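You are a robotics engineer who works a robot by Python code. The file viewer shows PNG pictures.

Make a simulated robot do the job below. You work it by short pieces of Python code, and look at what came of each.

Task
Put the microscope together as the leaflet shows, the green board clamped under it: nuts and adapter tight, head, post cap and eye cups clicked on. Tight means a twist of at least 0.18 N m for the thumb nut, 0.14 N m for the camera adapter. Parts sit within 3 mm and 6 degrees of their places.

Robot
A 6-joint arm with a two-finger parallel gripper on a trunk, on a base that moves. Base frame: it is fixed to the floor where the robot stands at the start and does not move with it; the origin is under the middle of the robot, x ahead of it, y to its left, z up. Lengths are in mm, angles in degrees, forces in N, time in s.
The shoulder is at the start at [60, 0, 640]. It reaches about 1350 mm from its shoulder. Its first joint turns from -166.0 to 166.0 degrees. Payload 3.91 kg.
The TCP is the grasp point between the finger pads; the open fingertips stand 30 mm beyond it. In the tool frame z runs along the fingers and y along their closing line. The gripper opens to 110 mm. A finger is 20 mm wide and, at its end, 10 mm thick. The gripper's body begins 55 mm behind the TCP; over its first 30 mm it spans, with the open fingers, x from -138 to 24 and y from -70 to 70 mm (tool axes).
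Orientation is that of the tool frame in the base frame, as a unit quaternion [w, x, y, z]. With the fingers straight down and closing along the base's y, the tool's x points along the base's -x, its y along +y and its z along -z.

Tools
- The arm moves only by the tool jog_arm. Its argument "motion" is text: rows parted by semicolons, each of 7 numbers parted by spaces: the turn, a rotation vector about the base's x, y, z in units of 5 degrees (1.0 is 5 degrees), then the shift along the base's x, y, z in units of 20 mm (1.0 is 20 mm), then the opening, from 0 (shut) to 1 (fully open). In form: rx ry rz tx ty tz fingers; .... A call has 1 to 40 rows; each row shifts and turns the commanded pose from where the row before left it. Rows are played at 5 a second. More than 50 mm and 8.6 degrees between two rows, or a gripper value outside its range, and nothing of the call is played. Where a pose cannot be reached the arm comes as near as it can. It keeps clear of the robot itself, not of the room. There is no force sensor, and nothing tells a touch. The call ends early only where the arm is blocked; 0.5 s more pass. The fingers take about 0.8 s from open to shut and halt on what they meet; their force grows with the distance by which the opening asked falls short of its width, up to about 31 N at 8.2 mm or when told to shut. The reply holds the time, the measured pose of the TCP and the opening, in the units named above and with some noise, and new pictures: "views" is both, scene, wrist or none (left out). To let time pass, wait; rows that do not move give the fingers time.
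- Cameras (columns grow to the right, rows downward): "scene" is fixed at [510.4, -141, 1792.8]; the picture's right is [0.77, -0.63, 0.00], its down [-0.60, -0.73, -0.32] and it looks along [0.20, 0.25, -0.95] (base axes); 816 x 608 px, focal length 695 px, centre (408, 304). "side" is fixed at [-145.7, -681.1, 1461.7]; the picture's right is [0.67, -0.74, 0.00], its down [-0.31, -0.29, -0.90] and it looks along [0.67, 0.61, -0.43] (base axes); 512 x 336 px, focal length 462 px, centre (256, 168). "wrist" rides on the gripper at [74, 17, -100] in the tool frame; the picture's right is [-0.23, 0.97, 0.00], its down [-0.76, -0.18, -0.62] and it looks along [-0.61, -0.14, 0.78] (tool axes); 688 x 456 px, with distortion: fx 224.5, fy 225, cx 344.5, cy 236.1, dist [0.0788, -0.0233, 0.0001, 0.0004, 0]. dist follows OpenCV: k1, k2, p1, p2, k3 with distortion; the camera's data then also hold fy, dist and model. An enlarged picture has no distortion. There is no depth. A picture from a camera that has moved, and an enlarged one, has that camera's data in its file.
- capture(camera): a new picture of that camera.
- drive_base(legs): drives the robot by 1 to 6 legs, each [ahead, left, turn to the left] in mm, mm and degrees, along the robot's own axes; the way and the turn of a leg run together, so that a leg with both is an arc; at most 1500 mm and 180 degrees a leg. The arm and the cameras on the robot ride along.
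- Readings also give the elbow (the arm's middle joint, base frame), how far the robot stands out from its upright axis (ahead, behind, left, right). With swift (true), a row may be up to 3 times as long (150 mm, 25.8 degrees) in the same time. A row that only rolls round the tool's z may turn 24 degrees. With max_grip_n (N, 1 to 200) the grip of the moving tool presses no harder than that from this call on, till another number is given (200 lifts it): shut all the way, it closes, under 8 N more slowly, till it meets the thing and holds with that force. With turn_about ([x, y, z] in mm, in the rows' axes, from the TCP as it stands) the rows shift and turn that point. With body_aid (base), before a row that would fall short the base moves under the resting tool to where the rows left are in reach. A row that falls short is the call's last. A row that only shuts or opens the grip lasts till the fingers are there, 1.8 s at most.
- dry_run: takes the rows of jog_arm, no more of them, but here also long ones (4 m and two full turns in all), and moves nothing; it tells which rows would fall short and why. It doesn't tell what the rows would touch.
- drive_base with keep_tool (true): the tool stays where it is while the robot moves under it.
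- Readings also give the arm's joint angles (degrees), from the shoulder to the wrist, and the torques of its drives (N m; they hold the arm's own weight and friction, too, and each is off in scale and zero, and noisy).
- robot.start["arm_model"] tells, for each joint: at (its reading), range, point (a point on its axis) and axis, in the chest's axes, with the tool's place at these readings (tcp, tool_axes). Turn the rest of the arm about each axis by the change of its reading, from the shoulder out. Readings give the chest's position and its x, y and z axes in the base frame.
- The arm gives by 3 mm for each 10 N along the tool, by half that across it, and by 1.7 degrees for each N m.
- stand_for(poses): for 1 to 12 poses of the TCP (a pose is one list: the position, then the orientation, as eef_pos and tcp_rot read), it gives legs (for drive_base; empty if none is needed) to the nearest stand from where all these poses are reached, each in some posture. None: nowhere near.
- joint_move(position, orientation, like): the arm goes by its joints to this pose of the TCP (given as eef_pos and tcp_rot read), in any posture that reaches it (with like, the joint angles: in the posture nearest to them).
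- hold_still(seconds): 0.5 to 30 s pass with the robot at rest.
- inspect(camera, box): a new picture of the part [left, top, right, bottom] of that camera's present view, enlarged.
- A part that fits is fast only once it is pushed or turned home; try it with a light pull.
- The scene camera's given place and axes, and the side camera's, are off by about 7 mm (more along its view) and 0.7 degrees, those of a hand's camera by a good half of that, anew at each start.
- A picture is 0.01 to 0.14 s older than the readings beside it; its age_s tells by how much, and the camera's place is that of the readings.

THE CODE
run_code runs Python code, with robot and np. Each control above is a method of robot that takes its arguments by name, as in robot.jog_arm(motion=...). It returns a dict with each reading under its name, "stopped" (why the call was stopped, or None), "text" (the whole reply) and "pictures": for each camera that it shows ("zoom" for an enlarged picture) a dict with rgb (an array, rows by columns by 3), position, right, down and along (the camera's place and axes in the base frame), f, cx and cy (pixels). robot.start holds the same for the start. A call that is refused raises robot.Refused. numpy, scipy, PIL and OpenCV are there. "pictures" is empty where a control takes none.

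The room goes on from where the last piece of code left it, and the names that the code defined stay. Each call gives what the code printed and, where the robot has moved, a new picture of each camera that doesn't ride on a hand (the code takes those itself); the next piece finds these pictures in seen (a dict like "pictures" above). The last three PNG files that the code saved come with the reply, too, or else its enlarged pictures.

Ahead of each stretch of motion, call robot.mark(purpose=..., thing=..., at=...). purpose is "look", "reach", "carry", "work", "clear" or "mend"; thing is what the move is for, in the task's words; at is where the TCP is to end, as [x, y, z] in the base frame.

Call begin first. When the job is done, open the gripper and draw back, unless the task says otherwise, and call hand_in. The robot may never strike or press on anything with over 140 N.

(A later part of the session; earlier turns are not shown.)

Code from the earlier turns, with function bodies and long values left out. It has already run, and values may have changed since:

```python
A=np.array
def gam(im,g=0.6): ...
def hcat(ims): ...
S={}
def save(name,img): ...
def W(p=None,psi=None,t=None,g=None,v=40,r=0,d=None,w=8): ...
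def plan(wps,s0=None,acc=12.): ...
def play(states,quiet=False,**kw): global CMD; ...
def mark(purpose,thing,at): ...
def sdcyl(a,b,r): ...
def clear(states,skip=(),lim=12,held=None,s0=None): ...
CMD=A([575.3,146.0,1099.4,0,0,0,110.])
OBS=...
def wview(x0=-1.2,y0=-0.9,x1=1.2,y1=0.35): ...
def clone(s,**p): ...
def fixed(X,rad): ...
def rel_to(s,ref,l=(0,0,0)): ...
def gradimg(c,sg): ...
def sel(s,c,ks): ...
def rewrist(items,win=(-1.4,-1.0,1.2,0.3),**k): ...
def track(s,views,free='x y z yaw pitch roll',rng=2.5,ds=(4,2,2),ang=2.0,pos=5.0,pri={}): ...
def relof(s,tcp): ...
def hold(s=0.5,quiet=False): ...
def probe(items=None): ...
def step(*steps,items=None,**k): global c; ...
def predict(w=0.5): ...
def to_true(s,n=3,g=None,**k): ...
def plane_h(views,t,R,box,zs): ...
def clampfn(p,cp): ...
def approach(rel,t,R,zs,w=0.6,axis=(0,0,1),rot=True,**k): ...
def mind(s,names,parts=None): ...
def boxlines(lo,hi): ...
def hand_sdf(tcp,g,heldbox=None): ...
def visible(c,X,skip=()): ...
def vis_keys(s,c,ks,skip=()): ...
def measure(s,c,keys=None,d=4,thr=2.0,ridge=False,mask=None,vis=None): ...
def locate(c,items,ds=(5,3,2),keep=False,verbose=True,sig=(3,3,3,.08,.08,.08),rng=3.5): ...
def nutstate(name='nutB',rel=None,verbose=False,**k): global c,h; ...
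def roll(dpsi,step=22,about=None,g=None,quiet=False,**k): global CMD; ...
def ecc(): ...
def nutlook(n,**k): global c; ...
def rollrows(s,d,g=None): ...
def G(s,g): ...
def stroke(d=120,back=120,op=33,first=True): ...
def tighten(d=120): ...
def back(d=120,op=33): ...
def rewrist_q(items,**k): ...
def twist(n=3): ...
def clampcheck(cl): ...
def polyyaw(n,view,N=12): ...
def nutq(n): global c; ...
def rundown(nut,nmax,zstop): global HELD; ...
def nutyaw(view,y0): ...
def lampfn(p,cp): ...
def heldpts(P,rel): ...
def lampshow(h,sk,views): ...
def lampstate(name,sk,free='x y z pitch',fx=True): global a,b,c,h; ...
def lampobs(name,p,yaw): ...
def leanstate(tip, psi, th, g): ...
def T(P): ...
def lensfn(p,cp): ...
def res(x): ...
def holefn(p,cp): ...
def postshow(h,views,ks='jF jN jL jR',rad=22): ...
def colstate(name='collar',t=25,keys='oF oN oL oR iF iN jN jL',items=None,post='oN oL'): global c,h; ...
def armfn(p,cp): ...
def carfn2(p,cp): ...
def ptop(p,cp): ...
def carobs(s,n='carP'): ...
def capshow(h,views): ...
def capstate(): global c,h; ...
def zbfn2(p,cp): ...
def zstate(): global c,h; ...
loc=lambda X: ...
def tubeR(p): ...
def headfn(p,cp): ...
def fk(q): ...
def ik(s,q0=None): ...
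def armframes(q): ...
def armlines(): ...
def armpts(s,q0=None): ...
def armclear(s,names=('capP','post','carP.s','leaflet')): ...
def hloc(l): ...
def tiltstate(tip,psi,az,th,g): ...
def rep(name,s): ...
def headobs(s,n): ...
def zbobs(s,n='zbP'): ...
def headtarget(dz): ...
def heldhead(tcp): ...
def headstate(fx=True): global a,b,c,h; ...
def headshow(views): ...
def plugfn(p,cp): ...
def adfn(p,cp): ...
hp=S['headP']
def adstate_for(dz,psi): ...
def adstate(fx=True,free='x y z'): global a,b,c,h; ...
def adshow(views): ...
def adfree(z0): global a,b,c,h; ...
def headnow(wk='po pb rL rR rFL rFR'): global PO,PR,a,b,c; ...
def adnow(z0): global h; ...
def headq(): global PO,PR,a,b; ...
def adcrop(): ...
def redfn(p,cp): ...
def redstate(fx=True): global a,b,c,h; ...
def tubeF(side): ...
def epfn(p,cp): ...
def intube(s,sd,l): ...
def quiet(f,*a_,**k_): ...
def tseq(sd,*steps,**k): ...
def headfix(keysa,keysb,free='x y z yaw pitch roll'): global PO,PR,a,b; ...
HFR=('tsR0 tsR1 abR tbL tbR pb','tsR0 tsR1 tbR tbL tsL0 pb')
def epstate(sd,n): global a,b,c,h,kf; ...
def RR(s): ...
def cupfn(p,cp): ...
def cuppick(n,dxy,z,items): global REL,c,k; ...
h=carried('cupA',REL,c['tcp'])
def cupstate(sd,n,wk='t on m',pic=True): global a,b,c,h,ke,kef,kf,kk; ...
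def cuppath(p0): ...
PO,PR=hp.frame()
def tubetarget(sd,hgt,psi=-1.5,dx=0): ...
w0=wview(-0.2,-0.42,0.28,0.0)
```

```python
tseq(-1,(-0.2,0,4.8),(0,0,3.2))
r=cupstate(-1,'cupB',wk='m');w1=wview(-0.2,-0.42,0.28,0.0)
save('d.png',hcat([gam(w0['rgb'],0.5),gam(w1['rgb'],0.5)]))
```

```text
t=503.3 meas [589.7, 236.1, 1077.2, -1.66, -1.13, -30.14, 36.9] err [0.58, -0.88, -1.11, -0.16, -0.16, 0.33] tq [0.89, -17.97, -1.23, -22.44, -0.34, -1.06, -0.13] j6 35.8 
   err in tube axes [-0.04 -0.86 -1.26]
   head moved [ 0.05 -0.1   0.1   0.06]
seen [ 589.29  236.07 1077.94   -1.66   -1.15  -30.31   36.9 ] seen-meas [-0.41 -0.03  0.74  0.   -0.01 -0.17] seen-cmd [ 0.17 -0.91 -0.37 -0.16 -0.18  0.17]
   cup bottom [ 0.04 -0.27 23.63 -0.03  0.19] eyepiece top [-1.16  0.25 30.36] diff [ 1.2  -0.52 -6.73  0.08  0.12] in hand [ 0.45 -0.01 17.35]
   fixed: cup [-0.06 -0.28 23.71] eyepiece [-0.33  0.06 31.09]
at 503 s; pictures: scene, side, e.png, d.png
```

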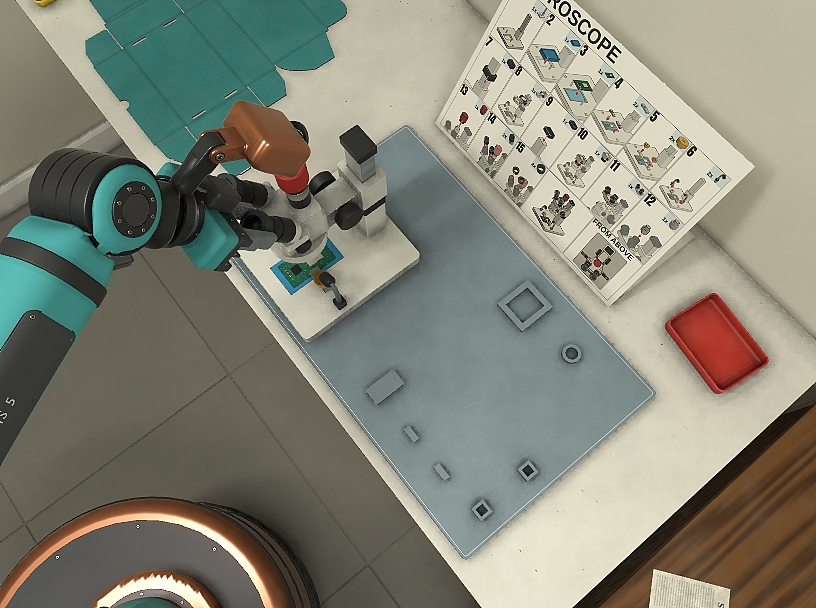

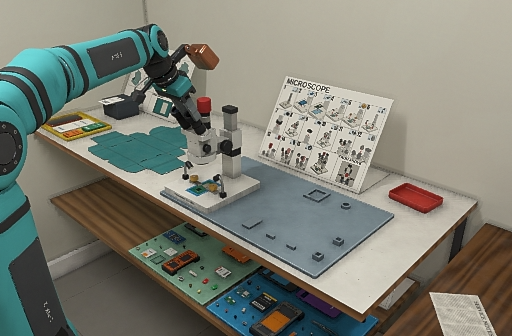

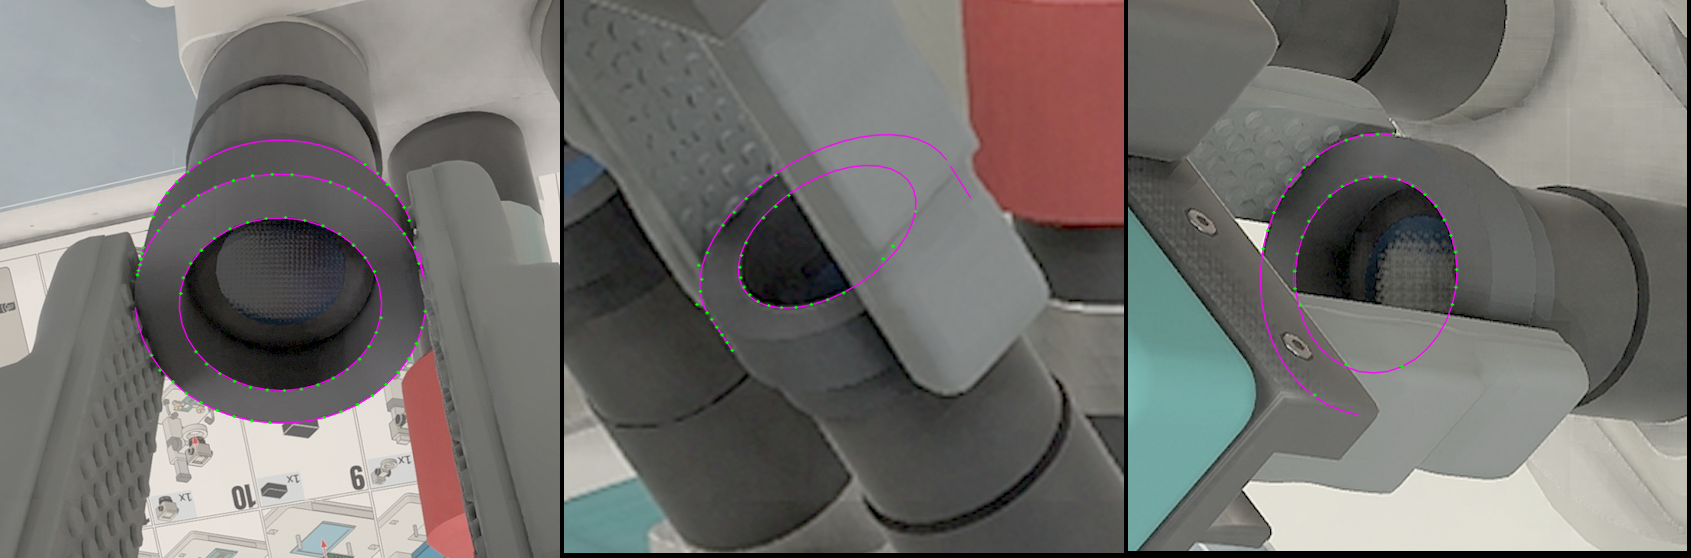

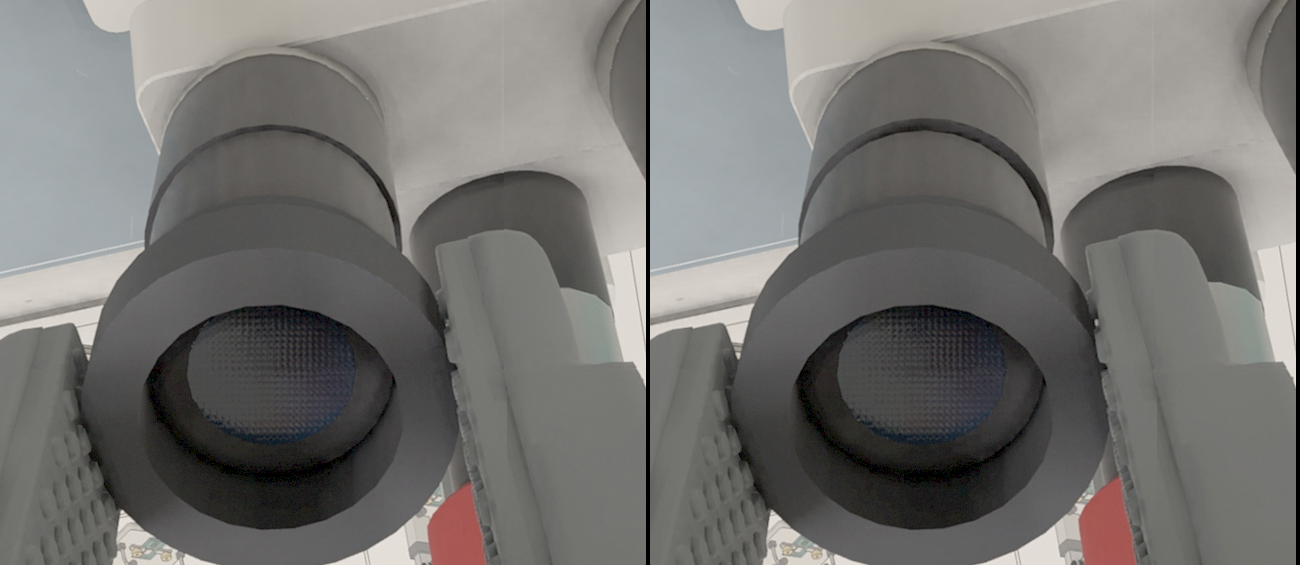

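```python
tseq(-1,(0,0.2,-3.3))
r=cupstate(-1,'cupB',wk='m',pic=False)
S['cupR']=clone(h);tRf,RRf=tubeF(-1);u=RRf[:,2]
OBS['cupR']=sdcyl(tRf+u*30,tRf+u*40,19)
HELD=None
if r[2]<-7.7:
    end=CMD[:3]+u*110+[0,-25,0]
    mark('clear','eye cup',end)
    e=G(CMD,47);e[:3]+=u*0.8;play([e],True)
    st=plan([W(CMD[:3]+u*45,CMD[3],CMD[4:6],g=48,r=15),W(end,CMD[3],CMD[4:6],g=80)]);clear(st,lim=20);play(st)
    c=wview(-1.0,-0.9,1.0,0.25);save('c.png',gam(c['rgb'],0.7)[::2,::2])
    a,b=fixed([A([560,150,790]),A([830,380,790]),A([560,380,1090]),A([830,150,1090]),A([560,150,1090]),A([830,380,1090])],10)
    save('d.png',gam(b['rgb'],0.8));save('e.png',gam(a['rgb'],0.8)[::2,::2])
```

```text
t=504.0 meas [590.1, 237.1, 1076.0, -1.78, -1.29, -30.47, 36.9] err [-0.7, -0.03, 0.54, -0.28, -0.31, 0.01] tq [0.88, -15.56, 0.23, -20.05, -0.26, -0.81, -0.08] j6 36.0 
   err in tube axes [-0.33 -0.05  0.82]
   head moved [ 0.02 -0.06  0.03  0.05]
seen [ 589.71  236.36 1076.23   -1.71   -1.15  -30.47   36.9 ] seen-meas [-0.39 -0.74  0.23  0.07  0.13 -0.  ] seen-cmd [-1.09 -0.77  0.77 -0.21 -0.18  0.  ]
   cup bottom [-0.37  0.03 21.94 -0.22  0.22] eyepiece top [-1.18  0.08 30.37] diff [ 0.81 -0.05 -8.43 -0.11  0.15] in hand [ 0.45 -0.01 17.36]
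   fixed: cup [-0.52 -0.03 22.04] eyepiece [-0.9   0.58 28.93]
clearance: fing-cupR 3.6@[588, 237, 1079, -2], fing-cupL 8.0@[584, 237, 1086, -2], fing-epR.t 9.3@[588, 237, 1079, -2], fing-cupL.n 10.8@[588, 237, 1079, -2], fing-epR 11.3@[588, 237, 1079, -2], fing-epL.t 14.2@[588, 237, 1079, -2], fing-epL 15.0@[588, 237, 1079, -2]
t=506.7 meas [533.0, 211.7, 1171.5, -1.78, -1.17, -30.25, 79.7] err [-1.9, -1.85, 1.31, -0.28, -0.19, 0.23] tq [1.08, -11.04, -0.52, -20.57, -0.27, -1.01, -0.12] j6 33.3
at 507 s; pictures: scene, side, c.png, d.png, e.png
```

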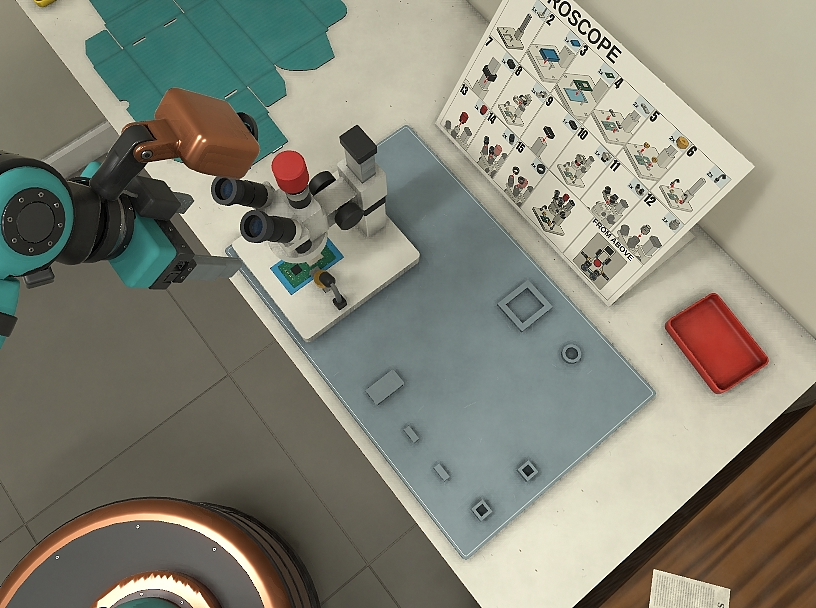

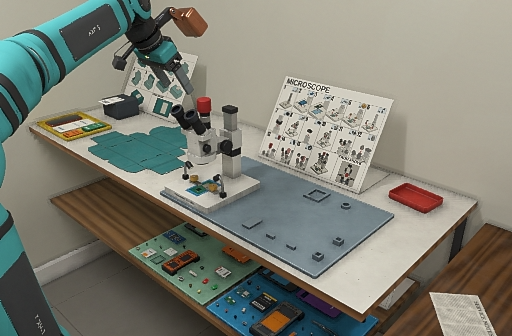

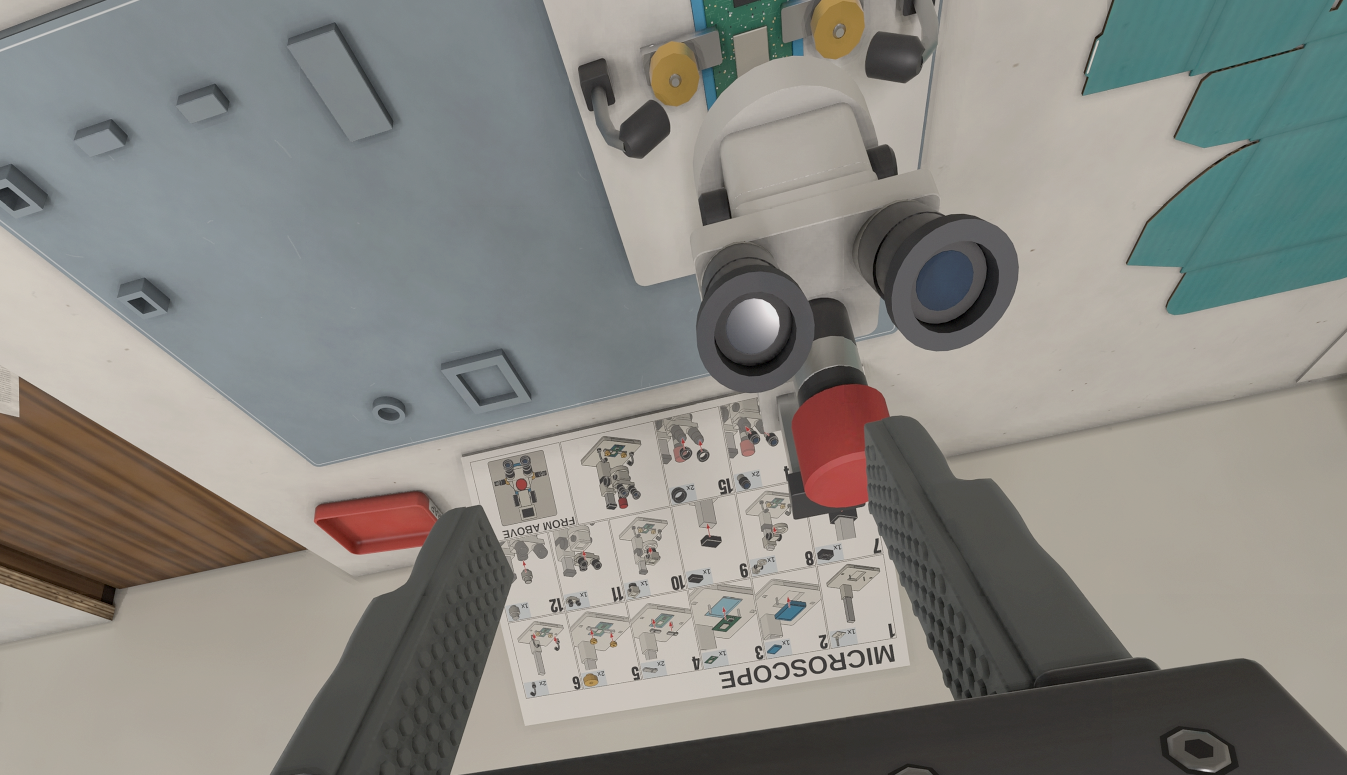

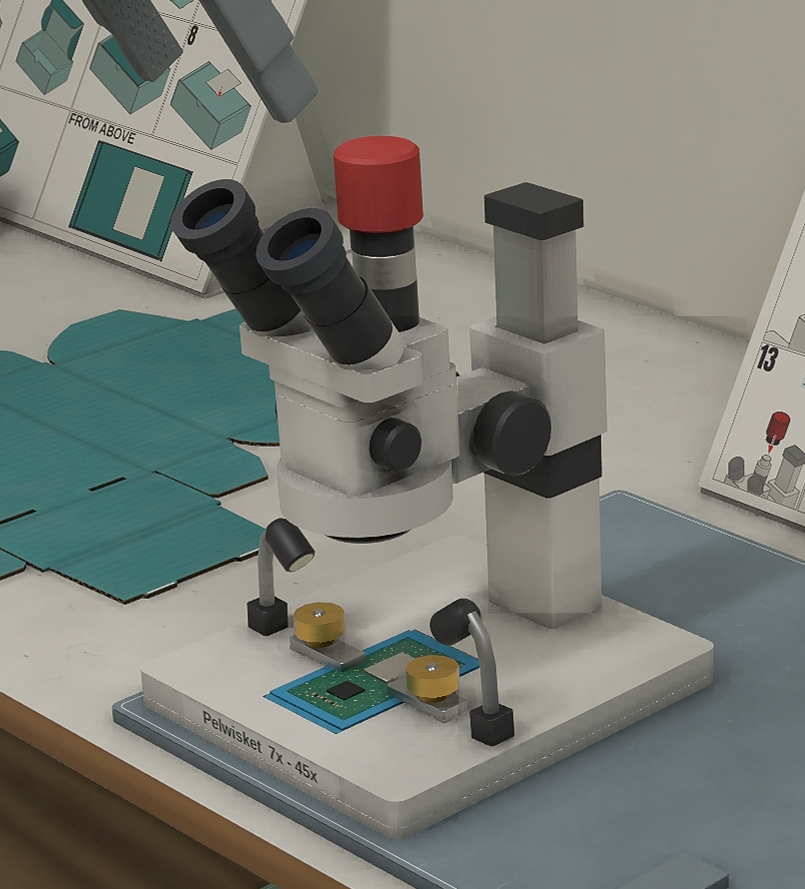

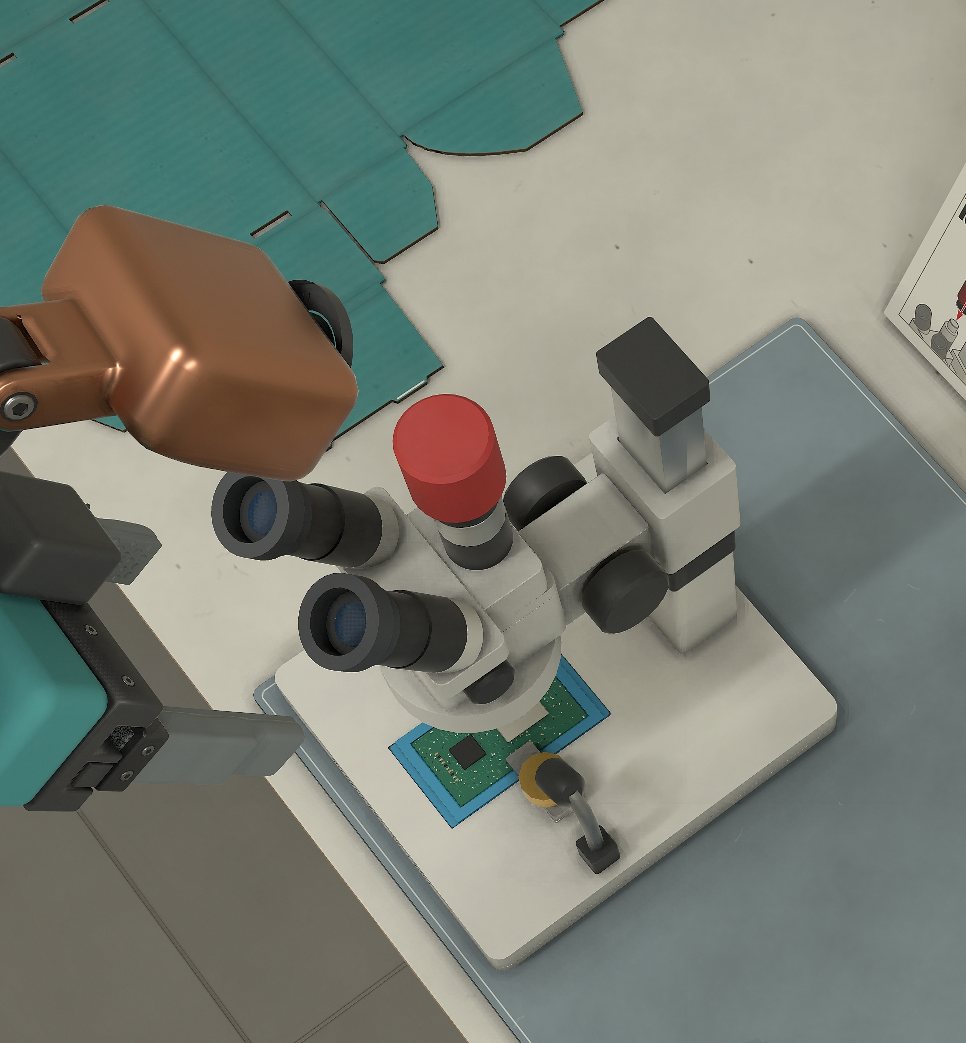

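```python
a,b=fixed([PO+[-110,0,-40],PO+[15,0,70],PO+[-110,0,80]],50)
kk=clone(hp);quiet(track,kk,[(a,HFR[0]),(b,HFR[1])],'x y z yaw pitch roll',rng=0.5,ds=(6,4,2));print('head rel stand',rel_to(kk,S['stand']))
for n,sd in (('cupL',1),('cupR',-1)):
    k=clone(S[n]);quiet(track,k,[(a,'i o on'),(b,'i o on s0 s1')],'x y z',rng=1,ds=(6,4,2));print(n,'bottom in tube axes (home 22)',intube(k,sd,(0,0,-18))[:3])
k=clone(S['redP']);quiet(track,k,[(a,'t tt m s0 s1'),(b,'t tt m s0 s1 b')],'x y z pitch roll',rng=1,ds=(6,4,2));print('red bottom rel port (home 17)',rel_to(k,hp,(0,0,-48)))
a2,b2=fixed([A([772,262,960]),A([772,262,1035])],45)
k=clone(S['capP']);quiet(track,k,[(a2,'oF oN oL oR'),(b2,'oF oN oL oR')],'x y z',rng=1,ds=(6,4,2));print('cap moved',rel_to(k,S['capP'])[:3])
z1=robot.inspect(camera='scene',box=[520,175,650,300])['pictures']['zoom']['rgb']
c=wview(-0.45,0.0-0.25,0.05,0.15)
save('a.png',z1);save('b.png',gam(c['rgb'],0.8)[::-1,::-1])
c2=wview(-0.3,-1.0,0.5,-0.6);save('c.png',gam(c2['rgb'],0.8))
```

```text
head rel stand [ 19.14   0.67 206.98  -0.37  -0.52  -0.03]
cupL bottom in tube axes (home 22) [-0.57  0.13 21.92]
cupR bottom in tube axes (home 22) [-0.45 -0.08 21.99]
red bottom rel port (home 17) [-0.1   0.35 16.27  9.36  0.17 -0.08]
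cap moved [-0.54 -0.27  0.45]
at 507 s; pictures: a.png, b.png, c.png
```

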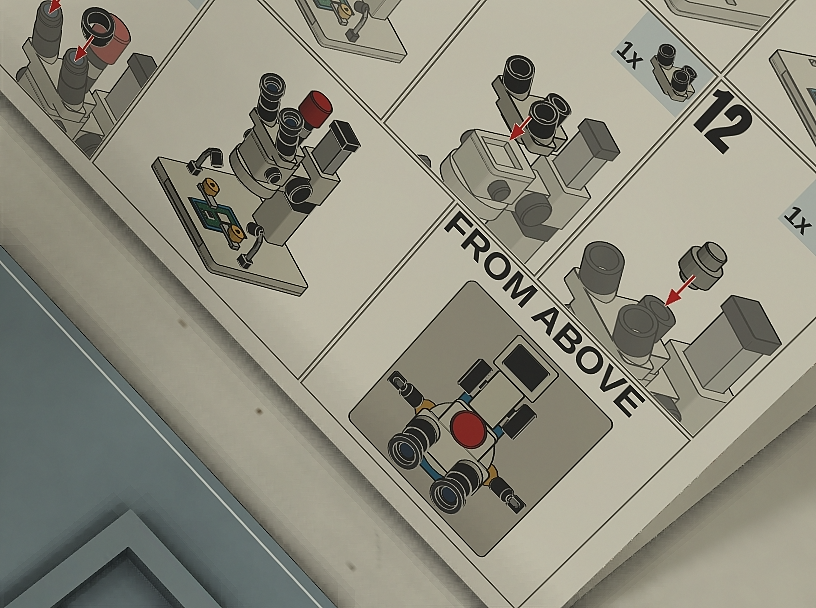

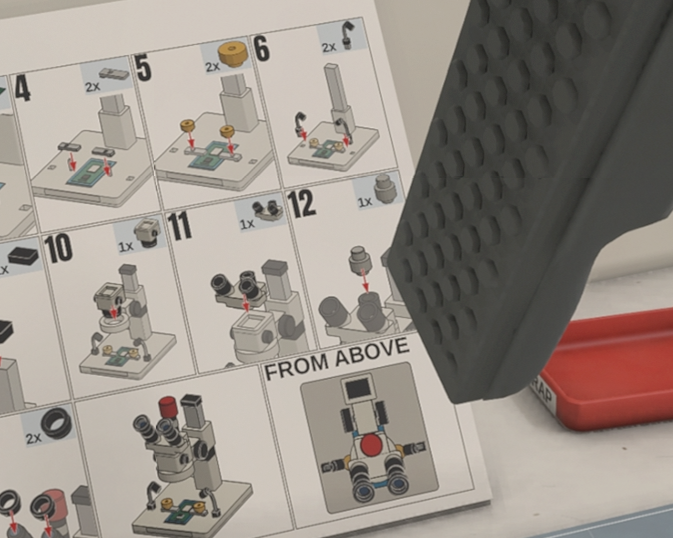

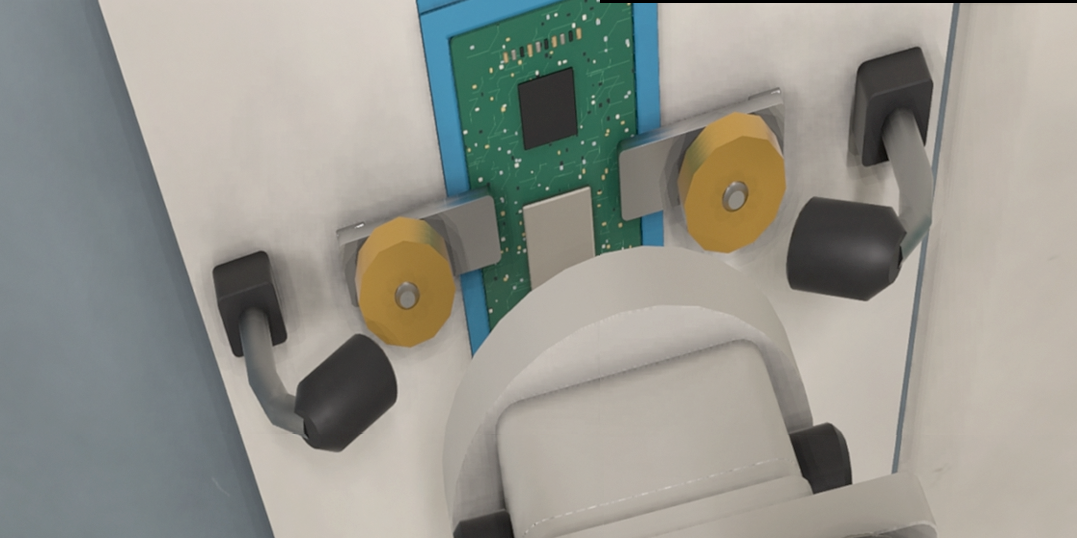

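Request:
hand_in()

```text
Handed in.
```

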